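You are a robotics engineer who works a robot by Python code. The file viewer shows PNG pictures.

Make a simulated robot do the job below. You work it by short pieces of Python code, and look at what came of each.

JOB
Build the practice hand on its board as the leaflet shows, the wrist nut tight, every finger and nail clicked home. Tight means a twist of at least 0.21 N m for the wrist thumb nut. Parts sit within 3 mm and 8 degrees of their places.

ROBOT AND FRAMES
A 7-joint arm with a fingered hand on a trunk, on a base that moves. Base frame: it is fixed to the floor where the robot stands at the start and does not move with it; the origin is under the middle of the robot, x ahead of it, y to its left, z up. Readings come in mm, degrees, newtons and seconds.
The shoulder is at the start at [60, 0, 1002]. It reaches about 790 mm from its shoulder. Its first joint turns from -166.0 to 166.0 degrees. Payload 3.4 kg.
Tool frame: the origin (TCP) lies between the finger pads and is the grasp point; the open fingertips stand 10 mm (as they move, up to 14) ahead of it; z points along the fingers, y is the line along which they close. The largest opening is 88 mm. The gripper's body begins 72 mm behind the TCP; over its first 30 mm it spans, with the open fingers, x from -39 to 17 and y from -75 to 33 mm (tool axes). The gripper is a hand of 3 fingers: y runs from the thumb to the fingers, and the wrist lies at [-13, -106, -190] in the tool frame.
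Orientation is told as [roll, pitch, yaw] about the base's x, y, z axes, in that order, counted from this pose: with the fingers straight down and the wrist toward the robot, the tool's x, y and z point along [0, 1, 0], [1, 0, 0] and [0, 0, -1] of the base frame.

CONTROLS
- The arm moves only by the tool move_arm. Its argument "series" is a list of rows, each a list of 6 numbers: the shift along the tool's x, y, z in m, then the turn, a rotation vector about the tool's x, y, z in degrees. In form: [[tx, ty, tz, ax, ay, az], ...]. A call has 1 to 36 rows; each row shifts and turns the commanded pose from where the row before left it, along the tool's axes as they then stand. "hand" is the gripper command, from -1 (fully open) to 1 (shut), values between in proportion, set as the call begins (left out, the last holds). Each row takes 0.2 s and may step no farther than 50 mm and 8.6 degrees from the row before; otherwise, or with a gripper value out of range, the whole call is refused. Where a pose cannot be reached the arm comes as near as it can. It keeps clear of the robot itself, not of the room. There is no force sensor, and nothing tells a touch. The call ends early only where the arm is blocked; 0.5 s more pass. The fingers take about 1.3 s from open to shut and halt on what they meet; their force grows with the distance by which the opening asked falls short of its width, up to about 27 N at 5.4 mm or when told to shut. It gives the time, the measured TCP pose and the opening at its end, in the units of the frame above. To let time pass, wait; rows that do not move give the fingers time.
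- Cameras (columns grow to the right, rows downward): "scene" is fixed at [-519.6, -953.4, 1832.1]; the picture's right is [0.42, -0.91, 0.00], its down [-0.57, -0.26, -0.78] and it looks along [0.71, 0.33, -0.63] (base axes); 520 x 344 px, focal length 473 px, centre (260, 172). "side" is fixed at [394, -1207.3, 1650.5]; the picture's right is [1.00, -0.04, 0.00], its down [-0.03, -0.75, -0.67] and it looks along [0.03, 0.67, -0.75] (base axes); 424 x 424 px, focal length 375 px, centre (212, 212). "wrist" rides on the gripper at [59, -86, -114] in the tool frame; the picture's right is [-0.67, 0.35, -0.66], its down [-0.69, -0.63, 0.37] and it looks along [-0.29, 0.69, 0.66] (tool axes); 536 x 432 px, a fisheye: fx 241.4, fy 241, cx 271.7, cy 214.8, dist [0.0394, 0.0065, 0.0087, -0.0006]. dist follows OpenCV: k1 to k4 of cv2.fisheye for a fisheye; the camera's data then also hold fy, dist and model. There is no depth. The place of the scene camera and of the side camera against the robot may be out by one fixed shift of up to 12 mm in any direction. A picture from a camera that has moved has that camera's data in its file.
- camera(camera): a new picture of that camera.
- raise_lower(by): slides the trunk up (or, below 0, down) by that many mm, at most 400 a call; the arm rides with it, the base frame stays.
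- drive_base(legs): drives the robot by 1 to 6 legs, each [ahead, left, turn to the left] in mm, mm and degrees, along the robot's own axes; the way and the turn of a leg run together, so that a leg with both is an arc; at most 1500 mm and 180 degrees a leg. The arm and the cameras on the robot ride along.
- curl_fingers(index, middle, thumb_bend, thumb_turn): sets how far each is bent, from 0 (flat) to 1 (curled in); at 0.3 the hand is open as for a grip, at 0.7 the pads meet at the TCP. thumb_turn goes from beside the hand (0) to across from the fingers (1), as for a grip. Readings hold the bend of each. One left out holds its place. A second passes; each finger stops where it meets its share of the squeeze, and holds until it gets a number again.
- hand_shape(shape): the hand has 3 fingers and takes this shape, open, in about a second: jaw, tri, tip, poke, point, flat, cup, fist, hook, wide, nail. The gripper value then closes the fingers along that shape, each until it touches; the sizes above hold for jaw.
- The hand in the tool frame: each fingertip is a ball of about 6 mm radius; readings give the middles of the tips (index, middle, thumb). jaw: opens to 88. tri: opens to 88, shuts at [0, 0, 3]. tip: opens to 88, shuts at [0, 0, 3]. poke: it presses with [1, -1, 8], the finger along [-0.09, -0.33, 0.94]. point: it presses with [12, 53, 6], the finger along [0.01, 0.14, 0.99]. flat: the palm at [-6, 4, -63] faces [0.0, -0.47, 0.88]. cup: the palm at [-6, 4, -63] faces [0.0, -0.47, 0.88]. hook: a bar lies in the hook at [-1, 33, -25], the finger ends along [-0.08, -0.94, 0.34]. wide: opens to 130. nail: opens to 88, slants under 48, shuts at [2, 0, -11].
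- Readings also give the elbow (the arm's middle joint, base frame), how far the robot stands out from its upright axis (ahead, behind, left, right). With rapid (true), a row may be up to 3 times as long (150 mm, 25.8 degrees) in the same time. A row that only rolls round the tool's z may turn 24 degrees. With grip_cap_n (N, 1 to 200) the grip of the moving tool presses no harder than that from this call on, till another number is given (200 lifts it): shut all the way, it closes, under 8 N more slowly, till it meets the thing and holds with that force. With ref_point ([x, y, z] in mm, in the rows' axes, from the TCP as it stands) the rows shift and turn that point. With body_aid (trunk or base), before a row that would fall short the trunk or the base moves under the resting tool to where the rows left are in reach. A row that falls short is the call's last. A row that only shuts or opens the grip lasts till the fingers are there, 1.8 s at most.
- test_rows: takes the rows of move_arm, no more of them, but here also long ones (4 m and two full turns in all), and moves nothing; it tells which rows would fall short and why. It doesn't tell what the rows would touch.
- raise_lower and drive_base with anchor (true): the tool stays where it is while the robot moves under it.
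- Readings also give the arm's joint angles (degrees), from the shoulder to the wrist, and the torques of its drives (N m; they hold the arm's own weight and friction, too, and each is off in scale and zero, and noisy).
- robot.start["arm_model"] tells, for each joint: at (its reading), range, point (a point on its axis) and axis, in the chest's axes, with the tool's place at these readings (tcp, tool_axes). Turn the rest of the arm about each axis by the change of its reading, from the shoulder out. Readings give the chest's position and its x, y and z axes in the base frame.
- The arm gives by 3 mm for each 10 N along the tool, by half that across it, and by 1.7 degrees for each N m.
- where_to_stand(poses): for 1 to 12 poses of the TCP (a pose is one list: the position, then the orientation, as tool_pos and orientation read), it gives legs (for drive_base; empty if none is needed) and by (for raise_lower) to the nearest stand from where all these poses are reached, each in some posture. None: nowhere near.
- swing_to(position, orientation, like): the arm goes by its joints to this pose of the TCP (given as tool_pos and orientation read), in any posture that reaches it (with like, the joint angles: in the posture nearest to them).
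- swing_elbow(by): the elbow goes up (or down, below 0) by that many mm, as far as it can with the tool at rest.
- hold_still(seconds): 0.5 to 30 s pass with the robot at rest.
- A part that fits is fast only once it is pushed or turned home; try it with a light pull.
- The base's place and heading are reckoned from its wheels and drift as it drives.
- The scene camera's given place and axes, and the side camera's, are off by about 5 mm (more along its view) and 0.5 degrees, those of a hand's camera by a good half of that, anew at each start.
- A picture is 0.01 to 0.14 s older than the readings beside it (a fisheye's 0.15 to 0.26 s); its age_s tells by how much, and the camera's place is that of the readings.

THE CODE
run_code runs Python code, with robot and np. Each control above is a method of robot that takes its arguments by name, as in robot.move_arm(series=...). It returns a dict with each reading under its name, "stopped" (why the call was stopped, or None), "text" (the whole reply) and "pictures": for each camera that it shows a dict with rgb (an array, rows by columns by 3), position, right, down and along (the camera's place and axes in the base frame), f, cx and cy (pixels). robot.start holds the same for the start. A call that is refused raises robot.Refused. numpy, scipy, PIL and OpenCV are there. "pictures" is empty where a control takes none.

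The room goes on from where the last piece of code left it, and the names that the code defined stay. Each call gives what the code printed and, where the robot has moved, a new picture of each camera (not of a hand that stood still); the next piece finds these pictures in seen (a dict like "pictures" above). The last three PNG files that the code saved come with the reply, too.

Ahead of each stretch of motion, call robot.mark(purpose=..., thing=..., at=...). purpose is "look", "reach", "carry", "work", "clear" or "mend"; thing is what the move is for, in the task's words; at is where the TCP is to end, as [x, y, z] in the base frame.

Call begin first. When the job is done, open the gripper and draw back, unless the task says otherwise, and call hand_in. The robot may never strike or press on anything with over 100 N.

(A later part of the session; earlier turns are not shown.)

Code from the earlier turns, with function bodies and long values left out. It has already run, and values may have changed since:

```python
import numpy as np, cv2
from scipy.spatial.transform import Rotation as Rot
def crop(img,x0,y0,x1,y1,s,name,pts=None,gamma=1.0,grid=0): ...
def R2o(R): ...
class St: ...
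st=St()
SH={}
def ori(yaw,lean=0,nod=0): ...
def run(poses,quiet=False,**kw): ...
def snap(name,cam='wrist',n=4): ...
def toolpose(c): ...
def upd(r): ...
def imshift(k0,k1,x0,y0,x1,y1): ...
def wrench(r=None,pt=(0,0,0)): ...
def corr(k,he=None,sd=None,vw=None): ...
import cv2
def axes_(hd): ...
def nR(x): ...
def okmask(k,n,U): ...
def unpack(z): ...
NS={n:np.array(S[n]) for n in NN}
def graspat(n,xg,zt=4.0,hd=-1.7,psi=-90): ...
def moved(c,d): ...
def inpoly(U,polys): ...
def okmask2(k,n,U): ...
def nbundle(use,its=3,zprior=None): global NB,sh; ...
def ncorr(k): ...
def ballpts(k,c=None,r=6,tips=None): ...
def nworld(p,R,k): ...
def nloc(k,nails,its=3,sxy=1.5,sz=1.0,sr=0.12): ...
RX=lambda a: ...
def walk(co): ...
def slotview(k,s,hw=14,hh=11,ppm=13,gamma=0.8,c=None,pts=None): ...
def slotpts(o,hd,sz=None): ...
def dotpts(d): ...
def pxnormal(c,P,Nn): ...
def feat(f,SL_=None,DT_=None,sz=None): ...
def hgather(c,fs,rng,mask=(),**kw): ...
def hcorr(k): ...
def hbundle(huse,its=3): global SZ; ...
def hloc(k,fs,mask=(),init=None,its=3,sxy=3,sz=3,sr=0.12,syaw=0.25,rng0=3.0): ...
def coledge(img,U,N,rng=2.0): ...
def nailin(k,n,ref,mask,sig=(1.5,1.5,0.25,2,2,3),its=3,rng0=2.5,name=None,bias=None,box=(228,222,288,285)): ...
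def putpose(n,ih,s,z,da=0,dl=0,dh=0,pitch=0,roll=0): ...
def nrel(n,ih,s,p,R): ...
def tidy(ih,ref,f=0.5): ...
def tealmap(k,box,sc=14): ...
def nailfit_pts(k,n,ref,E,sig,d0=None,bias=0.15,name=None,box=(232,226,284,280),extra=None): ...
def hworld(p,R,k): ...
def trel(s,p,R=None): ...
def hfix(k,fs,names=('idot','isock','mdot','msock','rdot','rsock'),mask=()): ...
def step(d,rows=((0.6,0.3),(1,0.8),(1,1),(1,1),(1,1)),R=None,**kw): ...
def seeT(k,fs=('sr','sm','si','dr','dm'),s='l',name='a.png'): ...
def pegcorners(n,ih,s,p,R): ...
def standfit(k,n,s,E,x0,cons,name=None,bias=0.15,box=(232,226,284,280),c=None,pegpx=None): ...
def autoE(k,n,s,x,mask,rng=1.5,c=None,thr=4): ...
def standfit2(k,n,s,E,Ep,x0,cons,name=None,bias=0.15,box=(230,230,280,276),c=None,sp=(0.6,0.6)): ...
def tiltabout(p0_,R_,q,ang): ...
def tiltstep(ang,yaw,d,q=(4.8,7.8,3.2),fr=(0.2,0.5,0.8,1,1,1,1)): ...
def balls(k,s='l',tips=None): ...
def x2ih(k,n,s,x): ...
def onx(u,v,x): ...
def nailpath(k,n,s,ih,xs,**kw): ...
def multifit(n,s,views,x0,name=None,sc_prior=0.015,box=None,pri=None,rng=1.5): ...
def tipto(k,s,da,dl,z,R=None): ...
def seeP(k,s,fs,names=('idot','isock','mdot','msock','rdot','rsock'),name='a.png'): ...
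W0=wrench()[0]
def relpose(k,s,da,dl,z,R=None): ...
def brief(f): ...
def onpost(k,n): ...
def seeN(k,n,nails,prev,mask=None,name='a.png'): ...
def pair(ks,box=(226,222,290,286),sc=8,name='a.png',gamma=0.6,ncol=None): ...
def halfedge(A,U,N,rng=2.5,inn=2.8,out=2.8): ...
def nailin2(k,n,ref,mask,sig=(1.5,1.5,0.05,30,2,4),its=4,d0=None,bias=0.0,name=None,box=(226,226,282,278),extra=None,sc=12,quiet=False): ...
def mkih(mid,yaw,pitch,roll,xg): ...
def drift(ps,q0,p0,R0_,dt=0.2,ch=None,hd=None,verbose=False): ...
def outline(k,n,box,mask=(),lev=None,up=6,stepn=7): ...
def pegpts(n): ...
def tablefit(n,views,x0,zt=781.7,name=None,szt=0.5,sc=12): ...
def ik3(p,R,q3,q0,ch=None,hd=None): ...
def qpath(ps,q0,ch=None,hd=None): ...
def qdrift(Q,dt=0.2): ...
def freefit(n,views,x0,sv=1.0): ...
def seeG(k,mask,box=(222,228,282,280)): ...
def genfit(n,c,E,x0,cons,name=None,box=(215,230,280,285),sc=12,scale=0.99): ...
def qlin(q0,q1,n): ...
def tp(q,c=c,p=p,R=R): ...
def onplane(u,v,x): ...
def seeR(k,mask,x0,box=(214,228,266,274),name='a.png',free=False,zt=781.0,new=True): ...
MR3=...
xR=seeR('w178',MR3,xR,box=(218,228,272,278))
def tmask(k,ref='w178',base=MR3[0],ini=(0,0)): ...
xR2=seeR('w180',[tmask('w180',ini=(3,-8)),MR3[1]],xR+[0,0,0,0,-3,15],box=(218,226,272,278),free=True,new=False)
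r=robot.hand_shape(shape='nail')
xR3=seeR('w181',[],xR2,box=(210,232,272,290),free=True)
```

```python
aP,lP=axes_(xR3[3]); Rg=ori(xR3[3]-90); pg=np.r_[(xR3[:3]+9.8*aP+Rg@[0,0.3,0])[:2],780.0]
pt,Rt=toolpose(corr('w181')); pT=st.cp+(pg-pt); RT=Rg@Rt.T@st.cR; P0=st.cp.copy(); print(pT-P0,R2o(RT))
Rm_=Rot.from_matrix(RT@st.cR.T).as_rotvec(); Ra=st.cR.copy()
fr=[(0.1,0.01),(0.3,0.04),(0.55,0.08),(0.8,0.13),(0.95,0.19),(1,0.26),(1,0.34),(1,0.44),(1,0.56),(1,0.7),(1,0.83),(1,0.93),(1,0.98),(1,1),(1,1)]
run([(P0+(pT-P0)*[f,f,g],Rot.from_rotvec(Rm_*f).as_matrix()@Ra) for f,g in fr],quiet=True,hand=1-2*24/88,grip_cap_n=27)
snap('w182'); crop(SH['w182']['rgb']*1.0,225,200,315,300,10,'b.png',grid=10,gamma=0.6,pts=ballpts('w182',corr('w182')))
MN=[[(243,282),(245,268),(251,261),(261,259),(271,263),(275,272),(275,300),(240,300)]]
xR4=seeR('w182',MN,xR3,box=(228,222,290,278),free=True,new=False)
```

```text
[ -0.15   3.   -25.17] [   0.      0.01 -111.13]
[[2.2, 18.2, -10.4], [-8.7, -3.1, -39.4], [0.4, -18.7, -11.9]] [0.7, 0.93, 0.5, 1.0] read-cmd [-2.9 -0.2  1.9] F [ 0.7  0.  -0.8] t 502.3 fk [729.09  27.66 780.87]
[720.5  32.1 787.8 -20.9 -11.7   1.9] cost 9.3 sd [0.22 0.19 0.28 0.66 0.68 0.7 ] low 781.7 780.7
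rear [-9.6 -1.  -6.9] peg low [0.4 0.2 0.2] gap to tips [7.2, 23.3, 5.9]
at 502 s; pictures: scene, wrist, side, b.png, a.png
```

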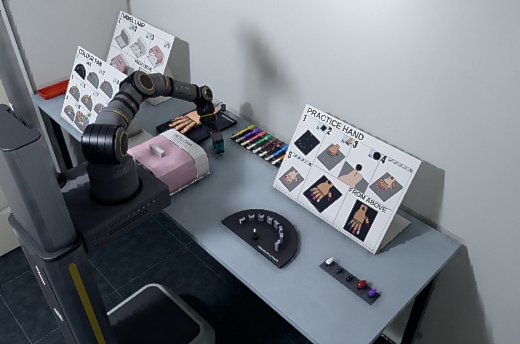

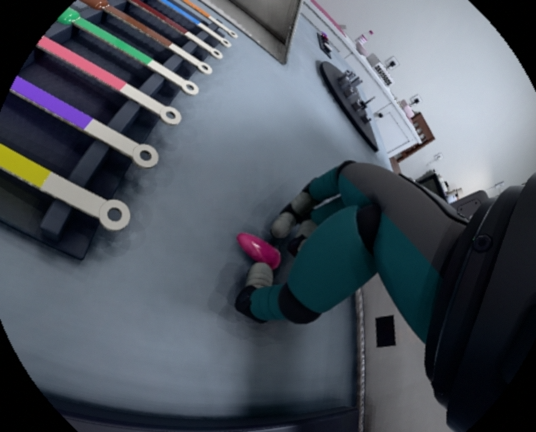

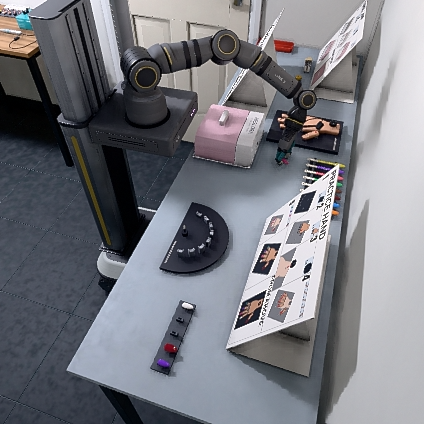

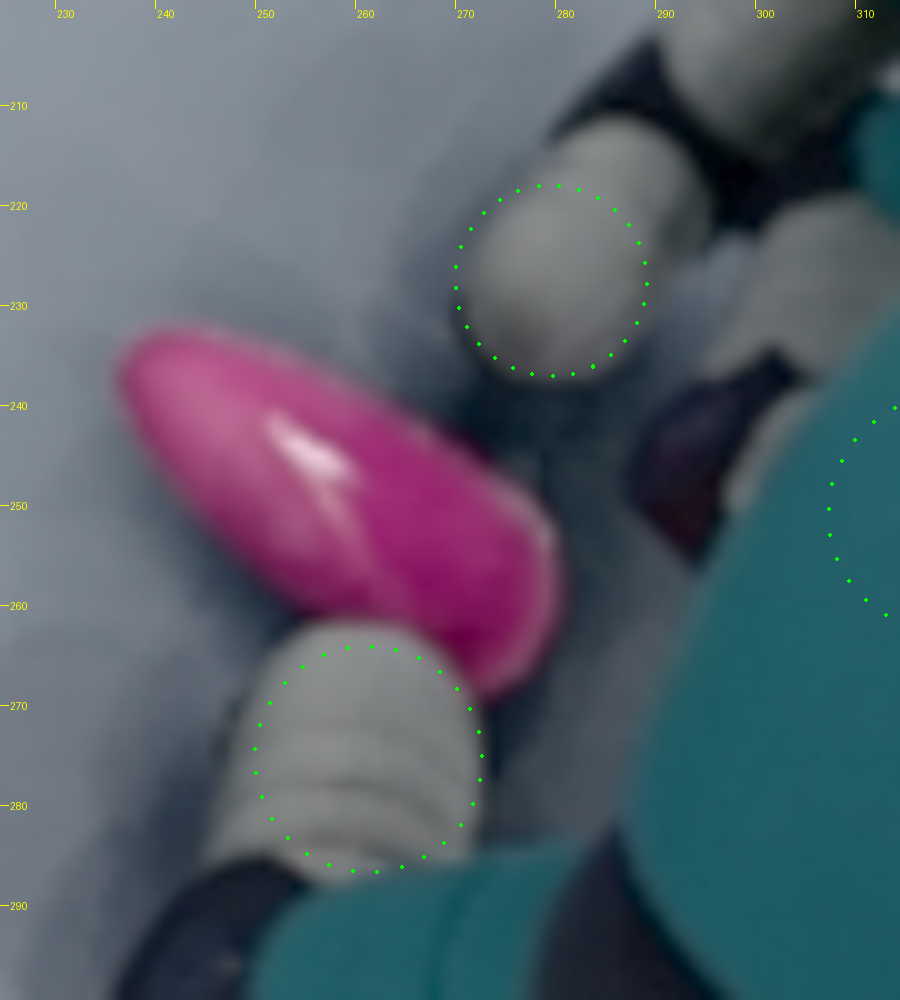

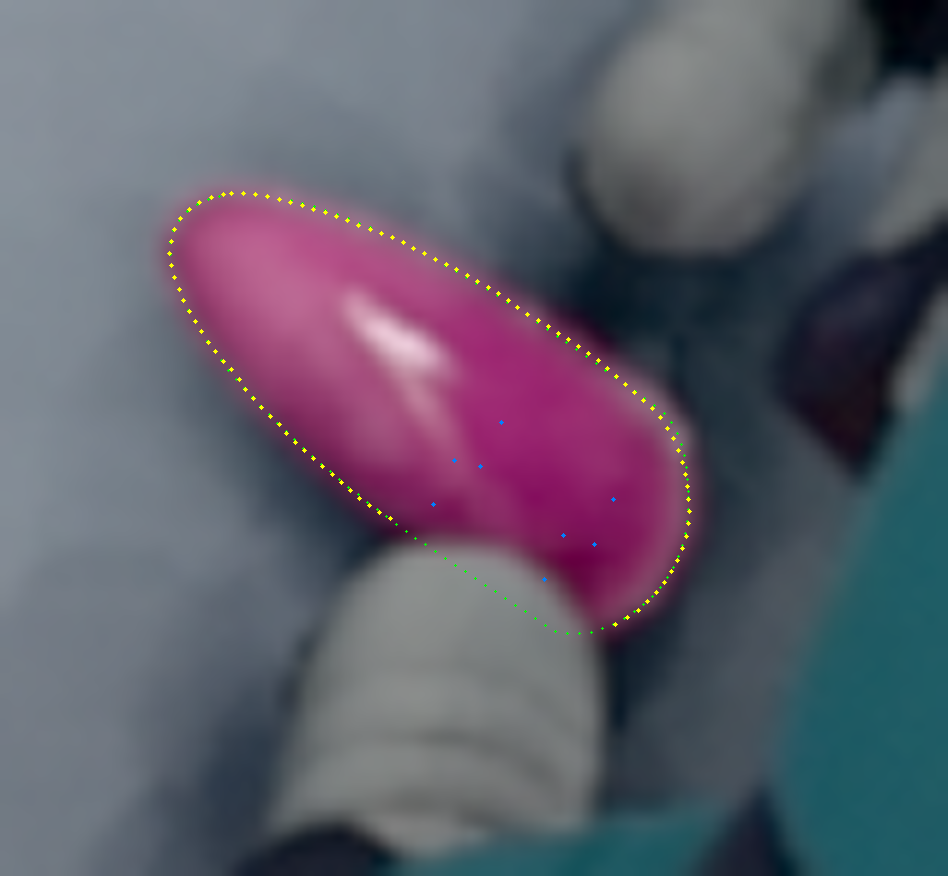

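```python
step(st.cR@np.array([0.2,-0.7,4.0]),rows=((0.6,0.4),(1,0.75),(1,0.95),(1,1),(1,1),(1,1)))
xR4=seeR('w183',MN,xR3,box=(228,220,292,278),free=True)
```

```text
[[1.8, 17.5, -10.9], [-8.7, -3.1, -39.4], [0.4, -18.7, -11.9]] [0.7, 0.93, 0.5, 1.0] read-cmd [-1.6 -0.9  0.8] F [-2.  -1.   0.9] t 503.5 fk [730.18  28.75 777.03]
[721.4  32.3 787.7 -20.8 -11.6   2.3] cost 14.4 sd [0.22 0.18 0.28 0.67 0.69 0.65] low 781.6 780.6
rear [ -9.4  -0.1 -10.6] peg low [ 0.6  1.1 -3.6] gap to tips [4.8, 19.7, 5.6]
at 504 s; pictures: scene, wrist, side, a.png
```

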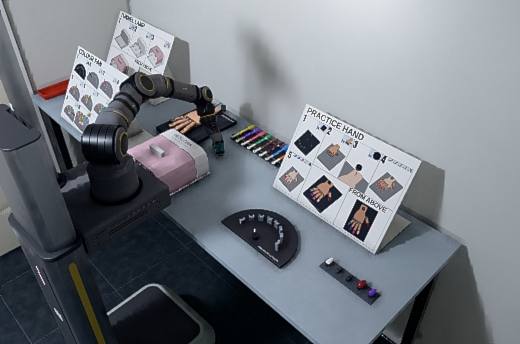

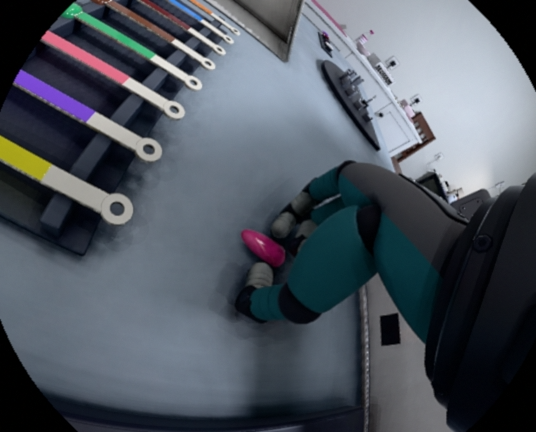

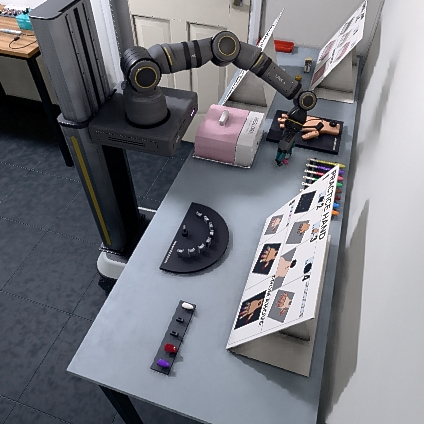

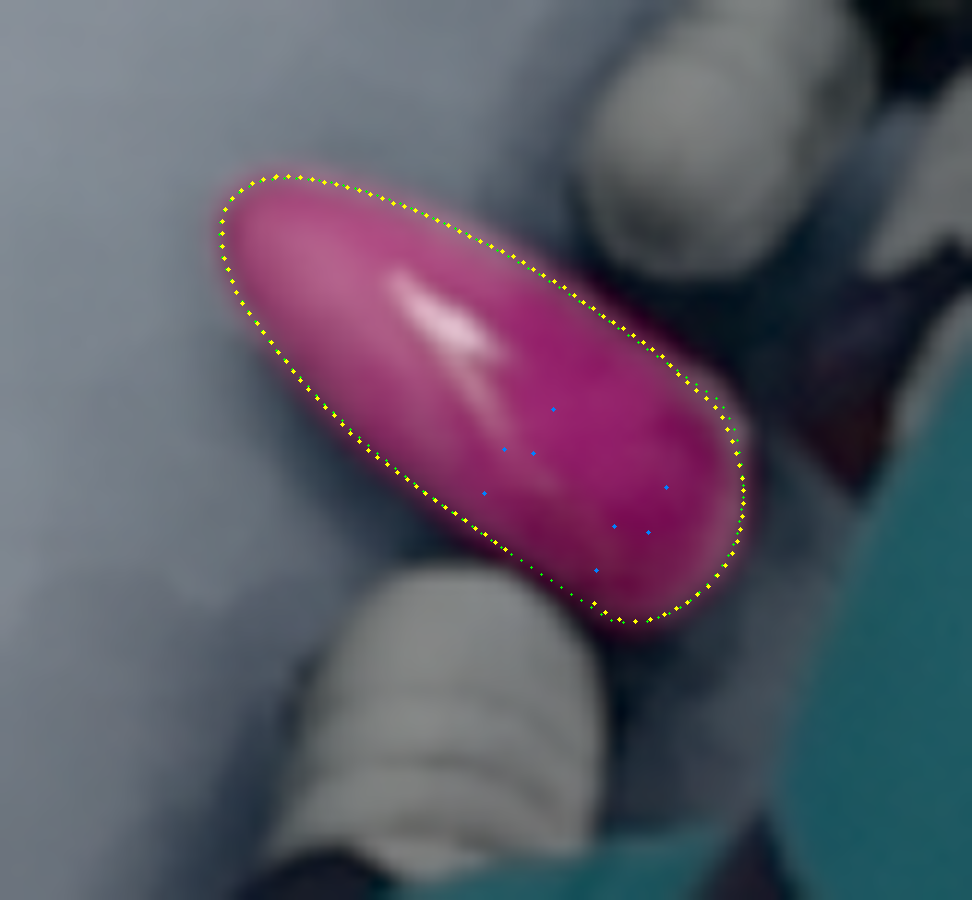

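```python
upd(robot.move_arm(series=[[0]*6],hand=1,grip_cap_n=3.5))
def seeQ(k,prev,box=(232,212,302,282)):
    snap(k); print(st.r['fingertips'],st.r['width'],'read-cmd',np.round(st.p-st.cp,1),'F',np.round(wrench()[0]-W0,1),'t',st.r['time_s'],'fk',toolpose(corr(k))[0])
    pair([prev,k],box=box,sc=9,name='b.png',gamma=0.5)
seeQ('w184','w183')
```

```text
[[3.0, 7.3, -11.0], [-7.5, -3.0, -43.3], [1.6, -12.1, -11.4]] 6.9 read-cmd [-1.6 -0.7  0.4] F [-0.6 -0.3 -0.4] t 505.1 fk [730.21  28.87 777.02]
at 505 s; pictures: scene, wrist, side, b.png
```

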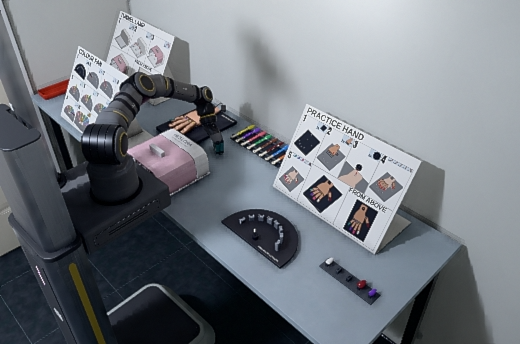

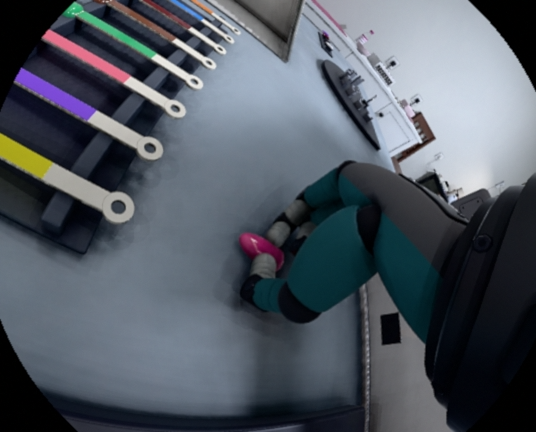

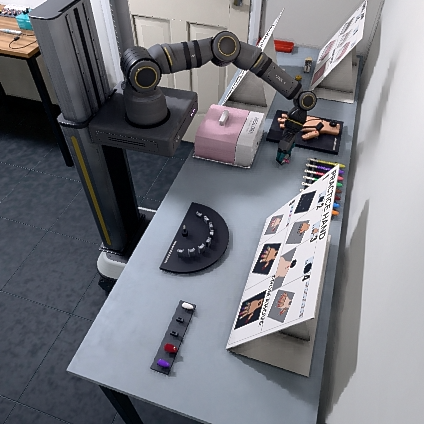

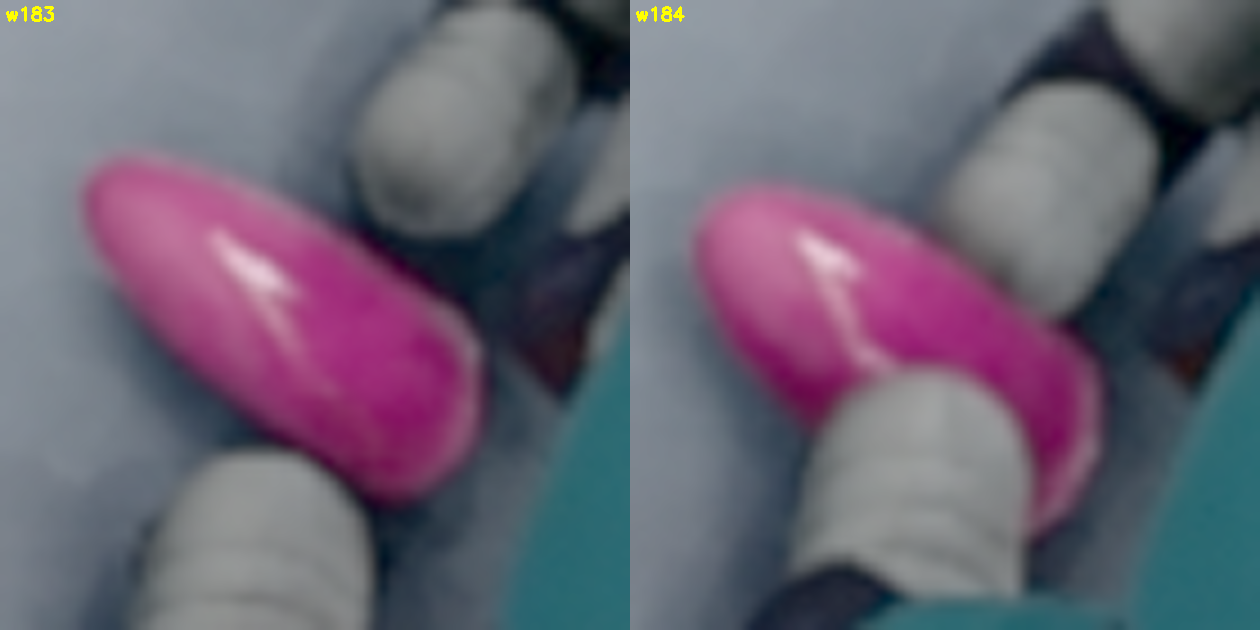

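```python
MN2=[[(249,272),(250,260),(256,253),(264,251),(272,254),(278,262),(278,300),(245,300)],[(264,236),(268,244),(277,250),(283,248),(292,236),(280,220)]]
xR5=seeR('w184',MN2,xR4+[0,0,0,0,3,-20],box=(230,222,292,278),free=True,new=False)
def rims(k,x,xs=11.5):
    p,R=toolpose(corr(k)); return [(((np.array([xs,sg*NS['pink'][1]/2*0.99,0])@nR(x).T+x[:3])-p)@R).round(1) for sg in (1,-1)]
print(rims('w184',xR5))
c=corr('w184'); E=outline('w184','pink',(230,222,292,278),mask=MN2)
x=genfit('pink',c,E,xR5,lambda x,P,Q:[(Q[:,2].min()-780.6)/0.4]); print(rims('w184',x))
```

```text
[[3.0, 7.3, -11.0], [-7.5, -3.0, -43.3], [1.6, -12.1, -11.4]] [0.75, 0.97, 0.5, 1.0] read-cmd [-1.6 -0.7  0.4] F [-0.6 -0.3 -0.4] t 505.1 fk [730.21  28.87 777.02]
[722.   35.2 786.7 -19.8  -7.8 -21.4] cost 7.7 sd [0.23 0.23 0.29 0.76 0.84 1.7 ] low 781.4 780.1
rear [-9.9 -2.8 -9.7] peg low [ 0.6 -2.8 -3.1] gap to tips [-2.2, 23.6, -2.2]
[array([ 0.9, -9.9, -5.5]), array([  2. ,   3.6, -10.7])]
[722.4  35.3 787.  -18.6  -6.6 -19.3] cost 5.6 sd [0.26 0.22 0.3  0.85 0.93 1.83] low 782.5 780.7
[array([  1.2, -10.5,  -6.3]), array([  2.4,   3.2, -11.1])]
at 505 s; pictures: a.png
```

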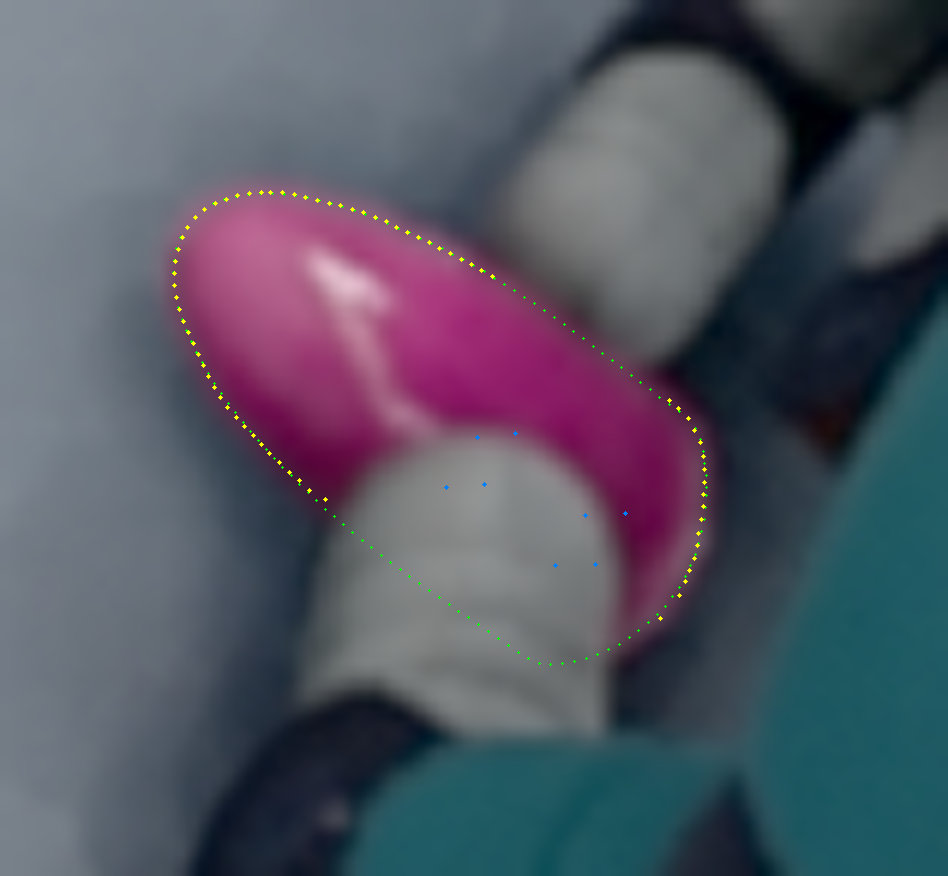

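```python
step(st.cR@np.array([0.0,3.0,-8.8]),rows=((0,0),(0,0),(0,0.1),(0.1,0.4),(0.4,0.8),(0.8,1),(1,1),(1,1),(1,1)),hand=1-2*26/88,grip_cap_n=27)
snap('w185'); crop(SH['w185']['rgb']*1.0,215,200,315,300,9,'b.png',grid=10,gamma=0.6,pts=ballpts('w185',corr('w185')))
MN=[[(242,284),(244,269),(250,262),(260,260),(271,264),(275,272),(275,300),(240,300)]]
xR6=seeR('w185',MN,xR5+[0,0,0,0,2,-10],box=(218,226,285,288),free=True,new=False)
```

```text
[[2.5, 18.9, -11.1], [-6.7, -3.2, -40.5], [2.1, -19.9, -12.0]] [0.7, 0.93, 0.5, 1.0] read-cmd [-2.5 -1.1  0.2] F [-1.5 -0.7 -0.3] t 507.9 fk [728.19  26.36 784.68]
[722.6  34.9 787.2 -15.7  -9.2 -18.4] cost 8.2 sd [0.22 0.27 0.4  0.69 0.88 1.56] low 781.5 780.4
rear [-8.3 -5.9 -2.5] peg low [ 2.  -6.9  4.3] gap to tips [14.3, 28.2, 5.9]
at 508 s; pictures: scene, wrist, side, b.png, a.png
```

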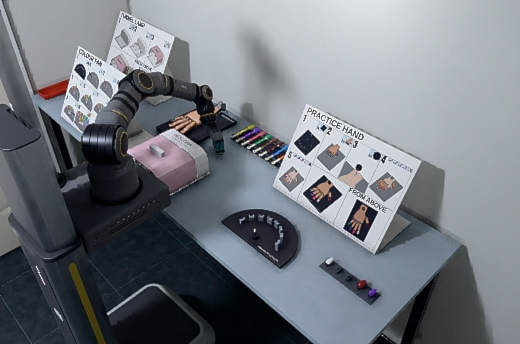

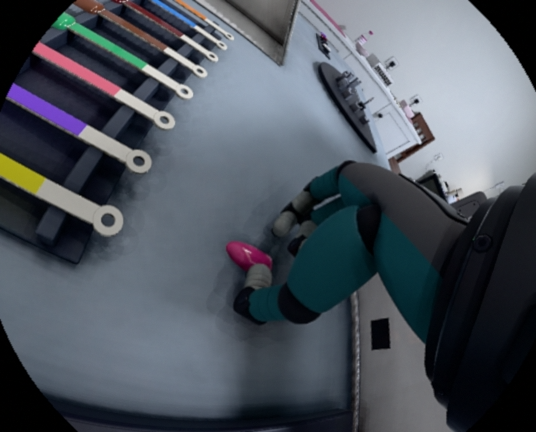

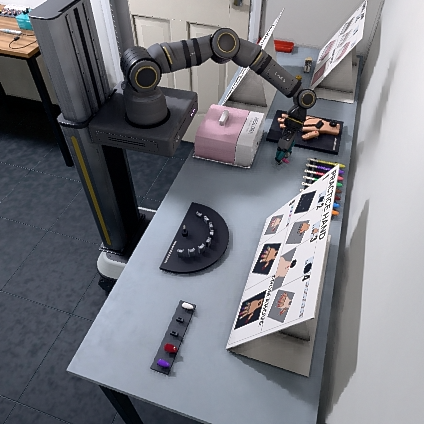

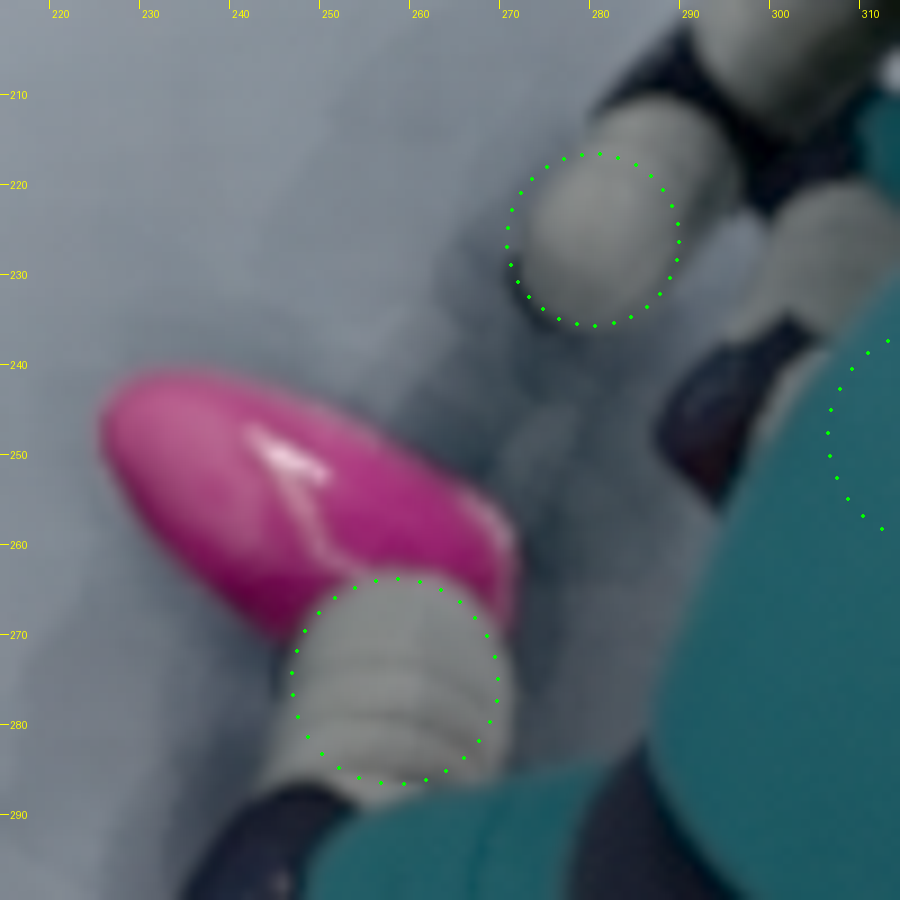

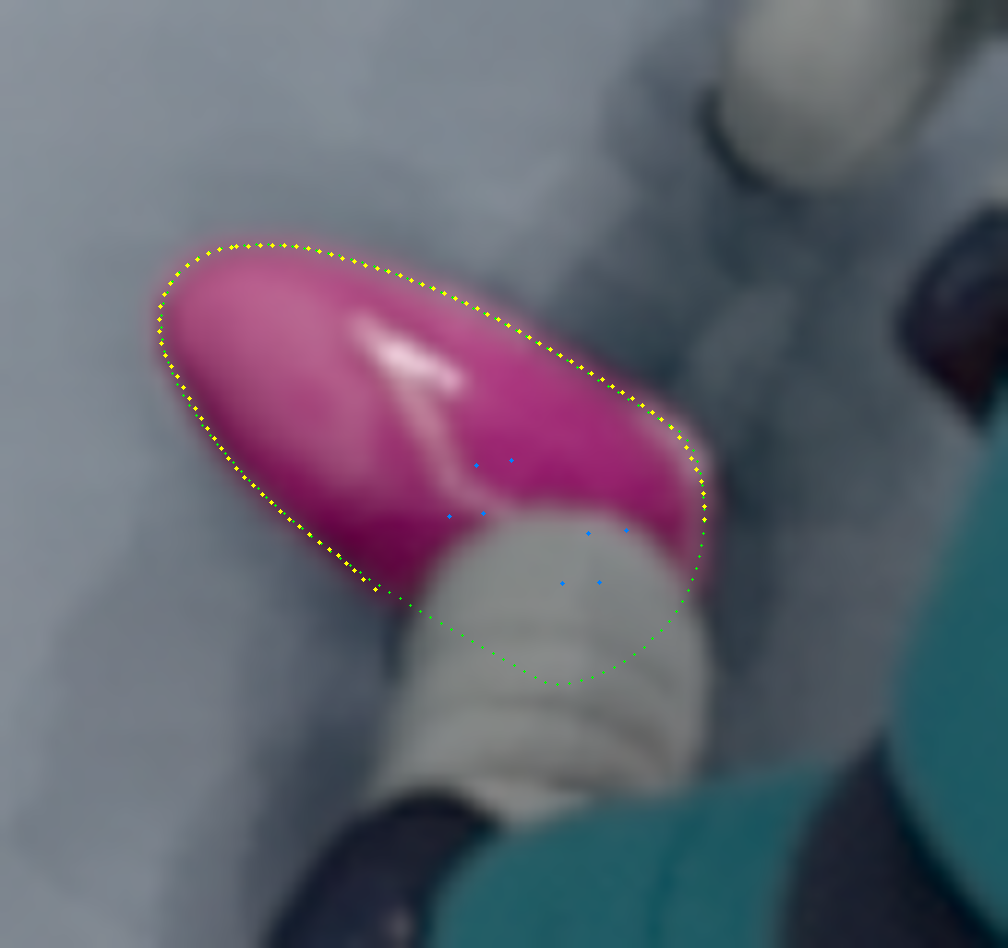

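```python
upd(robot.move_arm(series=[[0]*6],hand=1-2*9.5/88,grip_cap_n=9))
seeQ('w186','w185',box=(220,215,300,290))
MN3=[[(249,272),(250,260),(256,253),(264,251),(272,254),(278,262),(278,300),(245,300)],[(262,232),(266,244),(277,250),(283,248),(292,236),(280,220)]]
xR7=seeR('w186',MN3,xR6+[0,0,0,0,-2,10],box=(218,226,285,288),free=True,new=False)
```

```text
[[2.6, 9.6, -10.7], [-6.7, -3.2, -40.5], [2.0, -12.2, -12.1]] 9.9 read-cmd [-2.6 -1.2  0.1] F [-0.4 -0.3 -0.6] t 509.7 fk [728.34  25.56 784.68]
[[2.6, 9.6, -10.7], [-6.7, -3.2, -40.5], [2.0, -12.2, -12.1]] [0.74, 0.93, 0.5, 1.0] read-cmd [-2.6 -1.2  0.1] F [-0.4 -0.3 -0.6] t 509.7 fk [728.34  25.56 784.68]
[722.3  32.3 788.2 -12.5 -12.4   2. ] cost 35.2 sd [0.32 0.4  0.68 0.74 0.87 0.84] low 781.7 781.0
rear [-8.1 -4.1 -3.5] peg low [ 2.  -4.3  3.7] gap to tips [5.2, 27.8, 1.4]
at 510 s; pictures: scene, wrist, side, b.png, a.png
```

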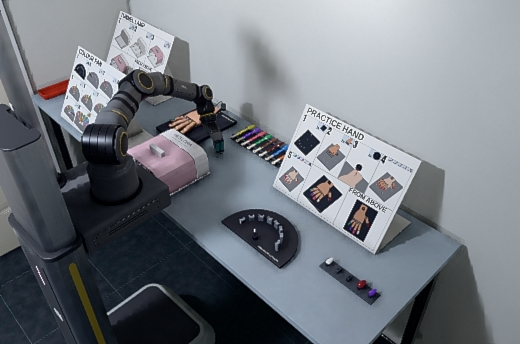

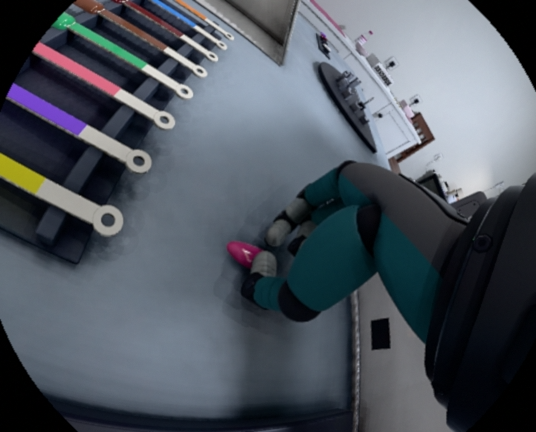

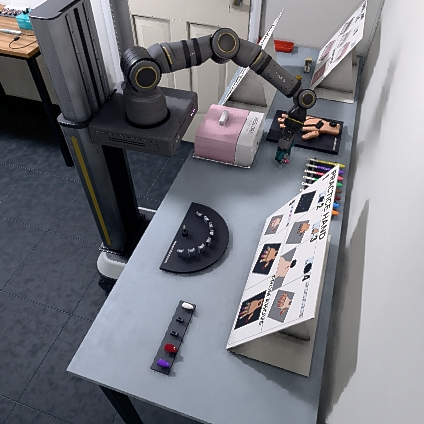

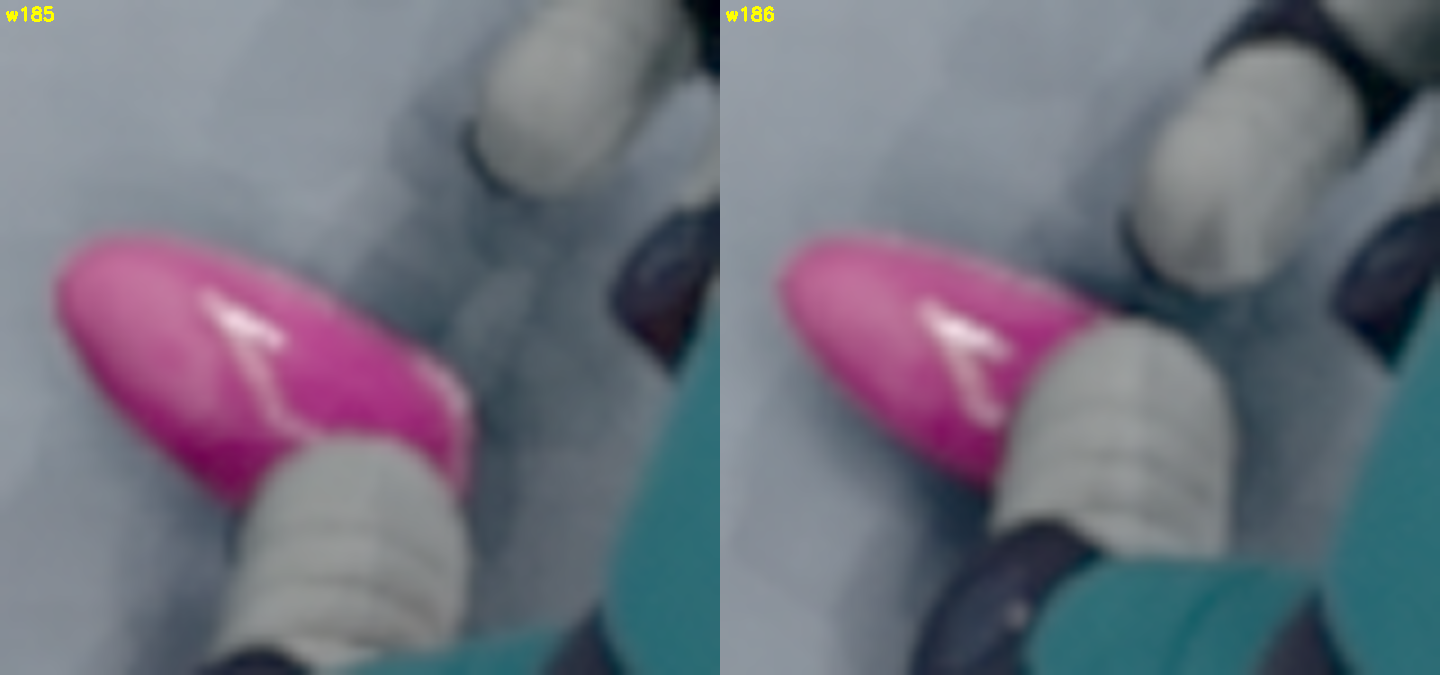

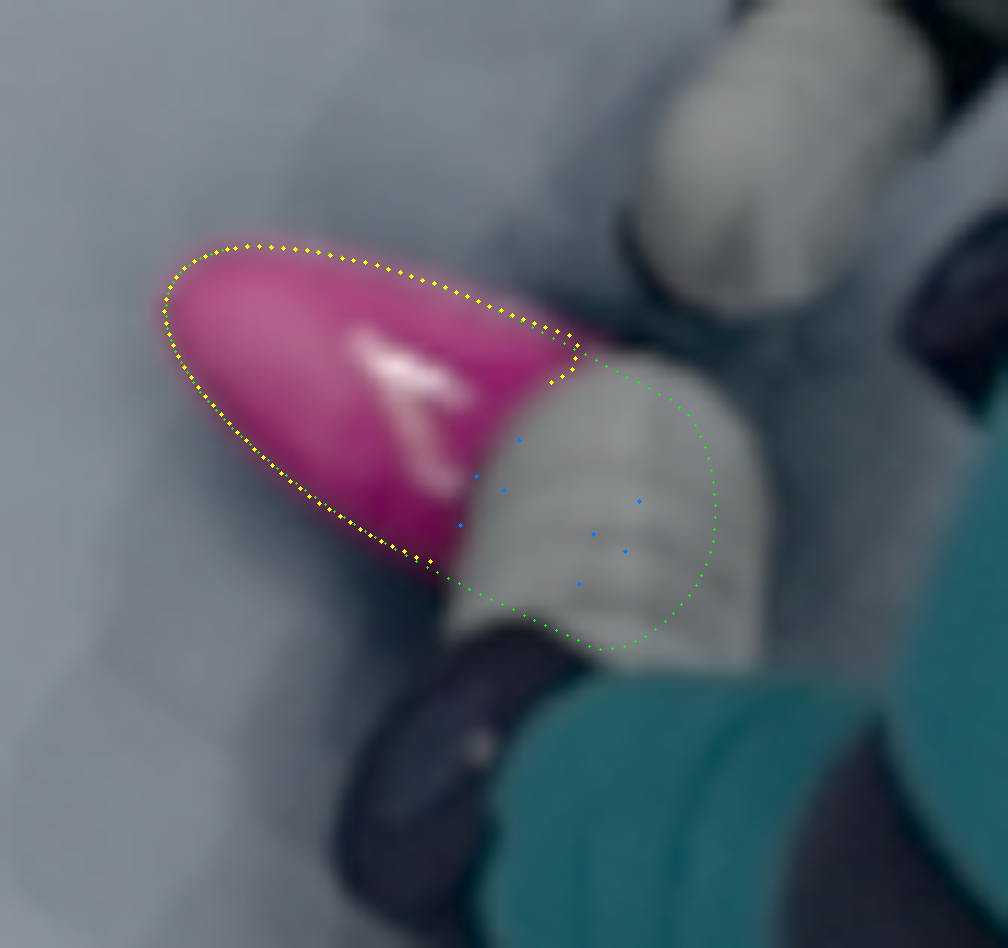

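```python
MN3=[[(249,272),(250,260),(254,252),(262,247),(272,252),(278,262),(278,300),(245,300)],[(262,232),(266,244),(277,250),(283,248),(292,236),(280,220)]]
xR7=seeR('w186',MN3,xR7,box=(218,226,285,288),free=True,new=False)
aP,lP=axes_(xR7[3]); Rg=ori(xR7[3]-90); pg=np.r_[(xR7[:3]+9.2*aP+Rg@[0,0.6,0])[:2],779.9]
pt,Rt=toolpose(corr('w186')); pT=st.cp+(pg-pt); RT=Rg@Rt.T@st.cR; P0=st.cp.copy(); print(pT-P0,R2o(RT))
Rm_=Rot.from_matrix(RT@st.cR.T).as_rotvec(); Ra=st.cR.copy()
fr=[(0.0,-0.1),(0.1,-0.15),(0.35,-0.15),(0.65,-0.1),(0.9,0.1),(1,0.4),(1,0.75),(1,0.95),(1,1),(1,1)]
run([(P0+(pT-P0)*[f,f,g],Rot.from_rotvec(Rm_*f).as_matrix()@Ra) for f,g in fr],quiet=True,hand=1-2*18/88,grip_cap_n=9)
MN4=[[(245,280),(247,265),(253,257),(262,255),(272,259),(277,268),(277,300),(242,300)],[(264,230),(267,239),(277,244),(284,242),(292,232),(280,218)]]
xR8=seeR('w187',MN4,xR7,box=(228,220,292,278),free=True); print(rims('w187',xR8))
```

```text
[[2.6, 9.6, -10.7], [-6.7, -3.2, -40.5], [2.0, -12.2, -12.1]] [0.74, 0.93, 0.5, 1.0] read-cmd [-2.6 -1.2  0.1] F [-0.4 -0.3 -0.6] t 509.7 fk [728.34  25.56 784.68]
[722.3  32.1 788.3 -11.9 -12.4   1.8] cost 4.3 sd [0.32 0.4  0.68 0.77 0.87 0.85] low 781.7 781.0
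rear [-8.  -3.9 -3.6] peg low [ 2.  -4.2  3.6] gap to tips [5.1, 27.7, 1.3]
[ 2.84  4.07 -4.78] [  -0.06    0.17 -101.59]
[[1.8, 14.9, -9.4], [-7.3, -3.3, -39.0], [1.6, -15.8, -12.5]] [0.71, 0.93, 0.5, 1.0] read-cmd [-2.1 -2.4  0.3] F [ 0.6 -0.5 -0.7] t 512.3 fk [731.49  28.96 780.92]
[721.6  31.7 787.7 -10.5 -11.6   3.7] cost 6.0 sd [0.2  0.24 0.3  0.69 0.7  0.84] low 781.6 780.6
rear [-10.3  -0.7  -6.8] peg low [-0.2  0.3  0.3] gap to tips [3.7, 22.9, 4.1]
[array([ 0.9, -8.2, -4.9]), array([ 1.1,  6.3, -4. ])]
at 512 s; pictures: scene, wrist, side, a.png
```

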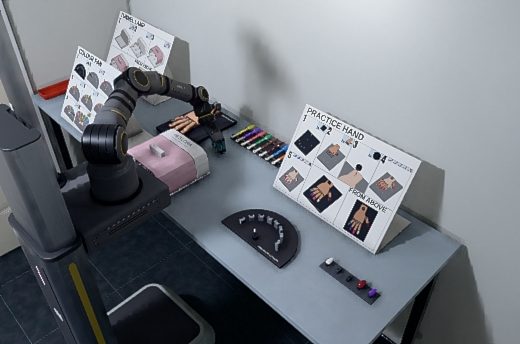

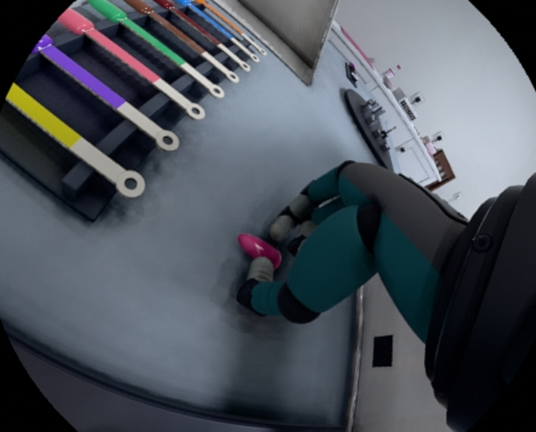

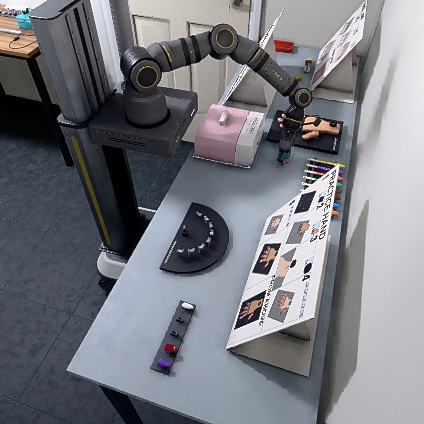

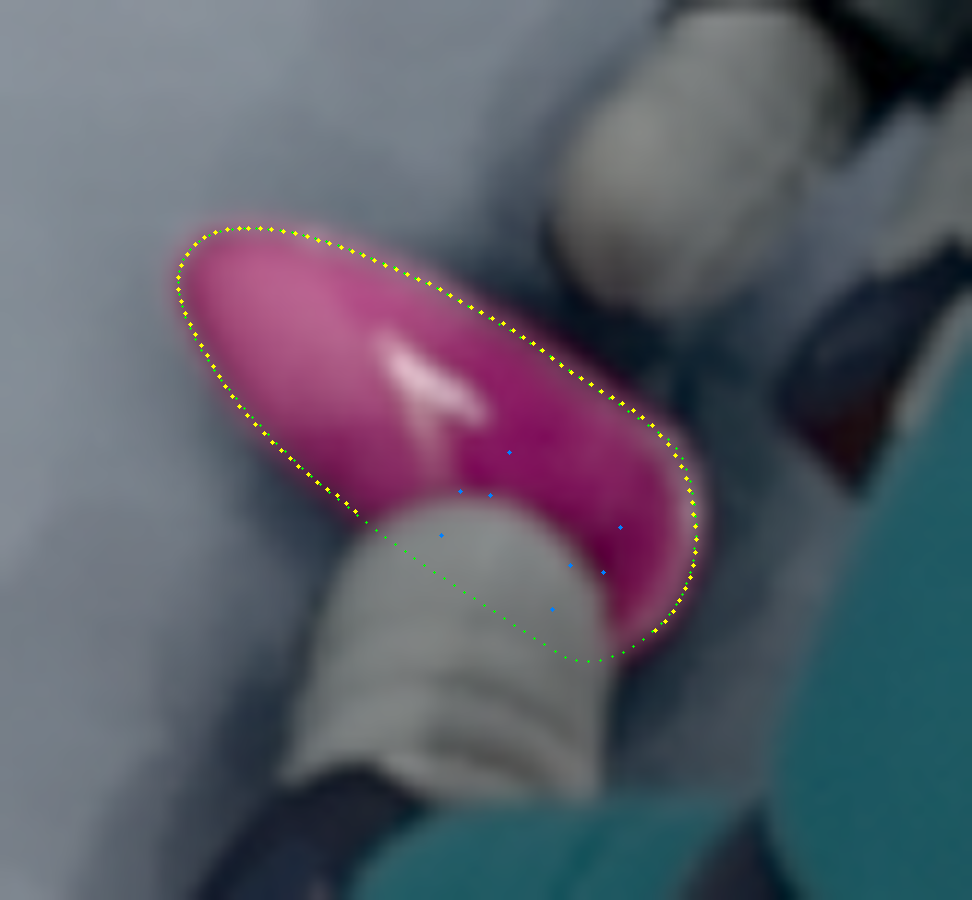

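```python
step(st.cR@np.array([-0.4,-0.3,1.9]),rows=((0.6,0.5),(1,0.9),(1,1),(1,1)))
xR8=seeR('w188',MN4,xR8,box=(228,220,292,278),free=True); print(rims('w188',xR8))
```

```text
[[1.8, 14.9, -9.4], [-7.3, -3.3, -39.0], [1.6, -15.8, -12.5]] [0.71, 0.93, 0.5, 1.0] read-cmd [-1.2  0.3  0.7] F [-0.5  0.2 -0.2] t 513.2 fk [732.34  30.98 779.46]
[722.5  33.2 788.4 -11.7 -12.1   2.9] cost 18.1 sd [0.2  0.23 0.3  0.67 0.68 0.81] low 782.1 781.3
rear [-10.1  -0.1  -9. ] peg low [-0.1  1.1 -1.8] gap to tips [2.3, 20.8, 3.7]
[array([ 1.2, -7.4, -6.9]), array([ 1.1,  7.1, -6.2])]
at 513 s; pictures: scene, wrist, side, a.png
```

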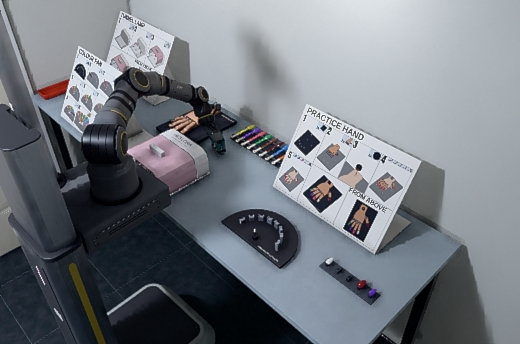

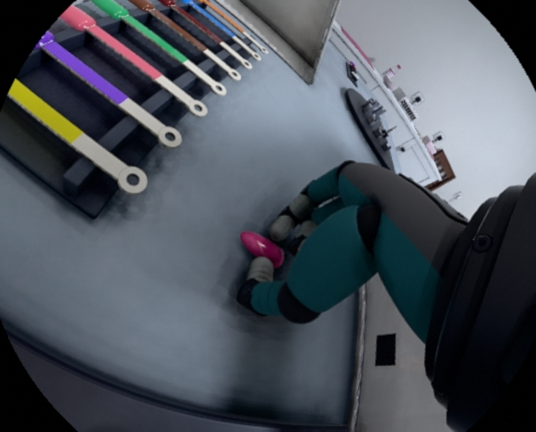

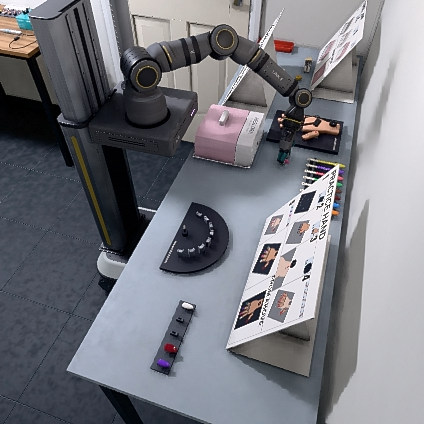

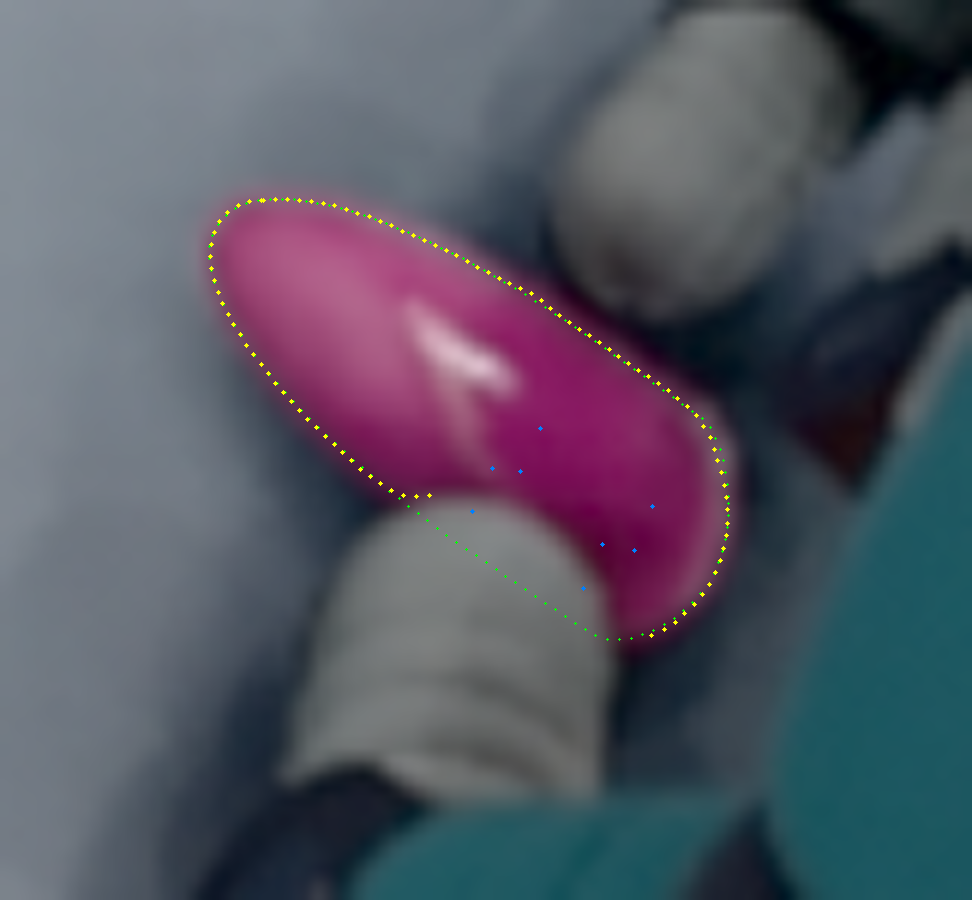

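```python
step(st.cR@np.array([0,0.6,0]),rows=((1,1),(1,1),(1,1),(1,1),(1,1),(1,1)),hand=1-2*4.5/88,grip_cap_n=8)
seeQ('w189','w188')
MN5=[[(250,270),(252,256),(258,248),(266,246),(274,250),(280,260),(280,300),(245,300)],[(262,232),(264,243),(274,251),(283,250),(292,236),(280,220)]]
xR9=seeR('w189',MN5,xR8,box=(228,220,292,278),free=True,new=False); print(rims('w189',xR9))
```

```text
[[1.9, 9.0, -10.6], [-7.0, -3.0, -45.5], [1.9, -12.0, -12.7]] 8.8 read-cmd [-2.  -1.1  1.2] F [-0.2 -0.3  2. ] t 515.0 fk [731.02  29.31 779.34]
[[1.9, 9.0, -10.6], [-7.0, -3.0, -45.5], [1.9, -12.0, -12.7]] [0.74, 0.98, 0.5, 1.0] read-cmd [-2.  -1.1  1.2] F [-0.2 -0.3  2. ] t 515.0 fk [731.02  29.31 779.34]
[721.3  33.6 787.7 -13.7 -11.8   4.2] cost 3.8 sd [0.23 0.32 0.35 0.82 0.73 0.96] low 781.5 780.5
rear [-10.4  -2.2  -8.3] peg low [-0.5 -0.8 -1.2] gap to tips [-0.6, 27.7, -0.2]
[array([ 1.2, -9.1, -6.5]), array([ 0.5,  5.4, -5.5])]
at 515 s; pictures: scene, wrist, side, b.png, a.png
```

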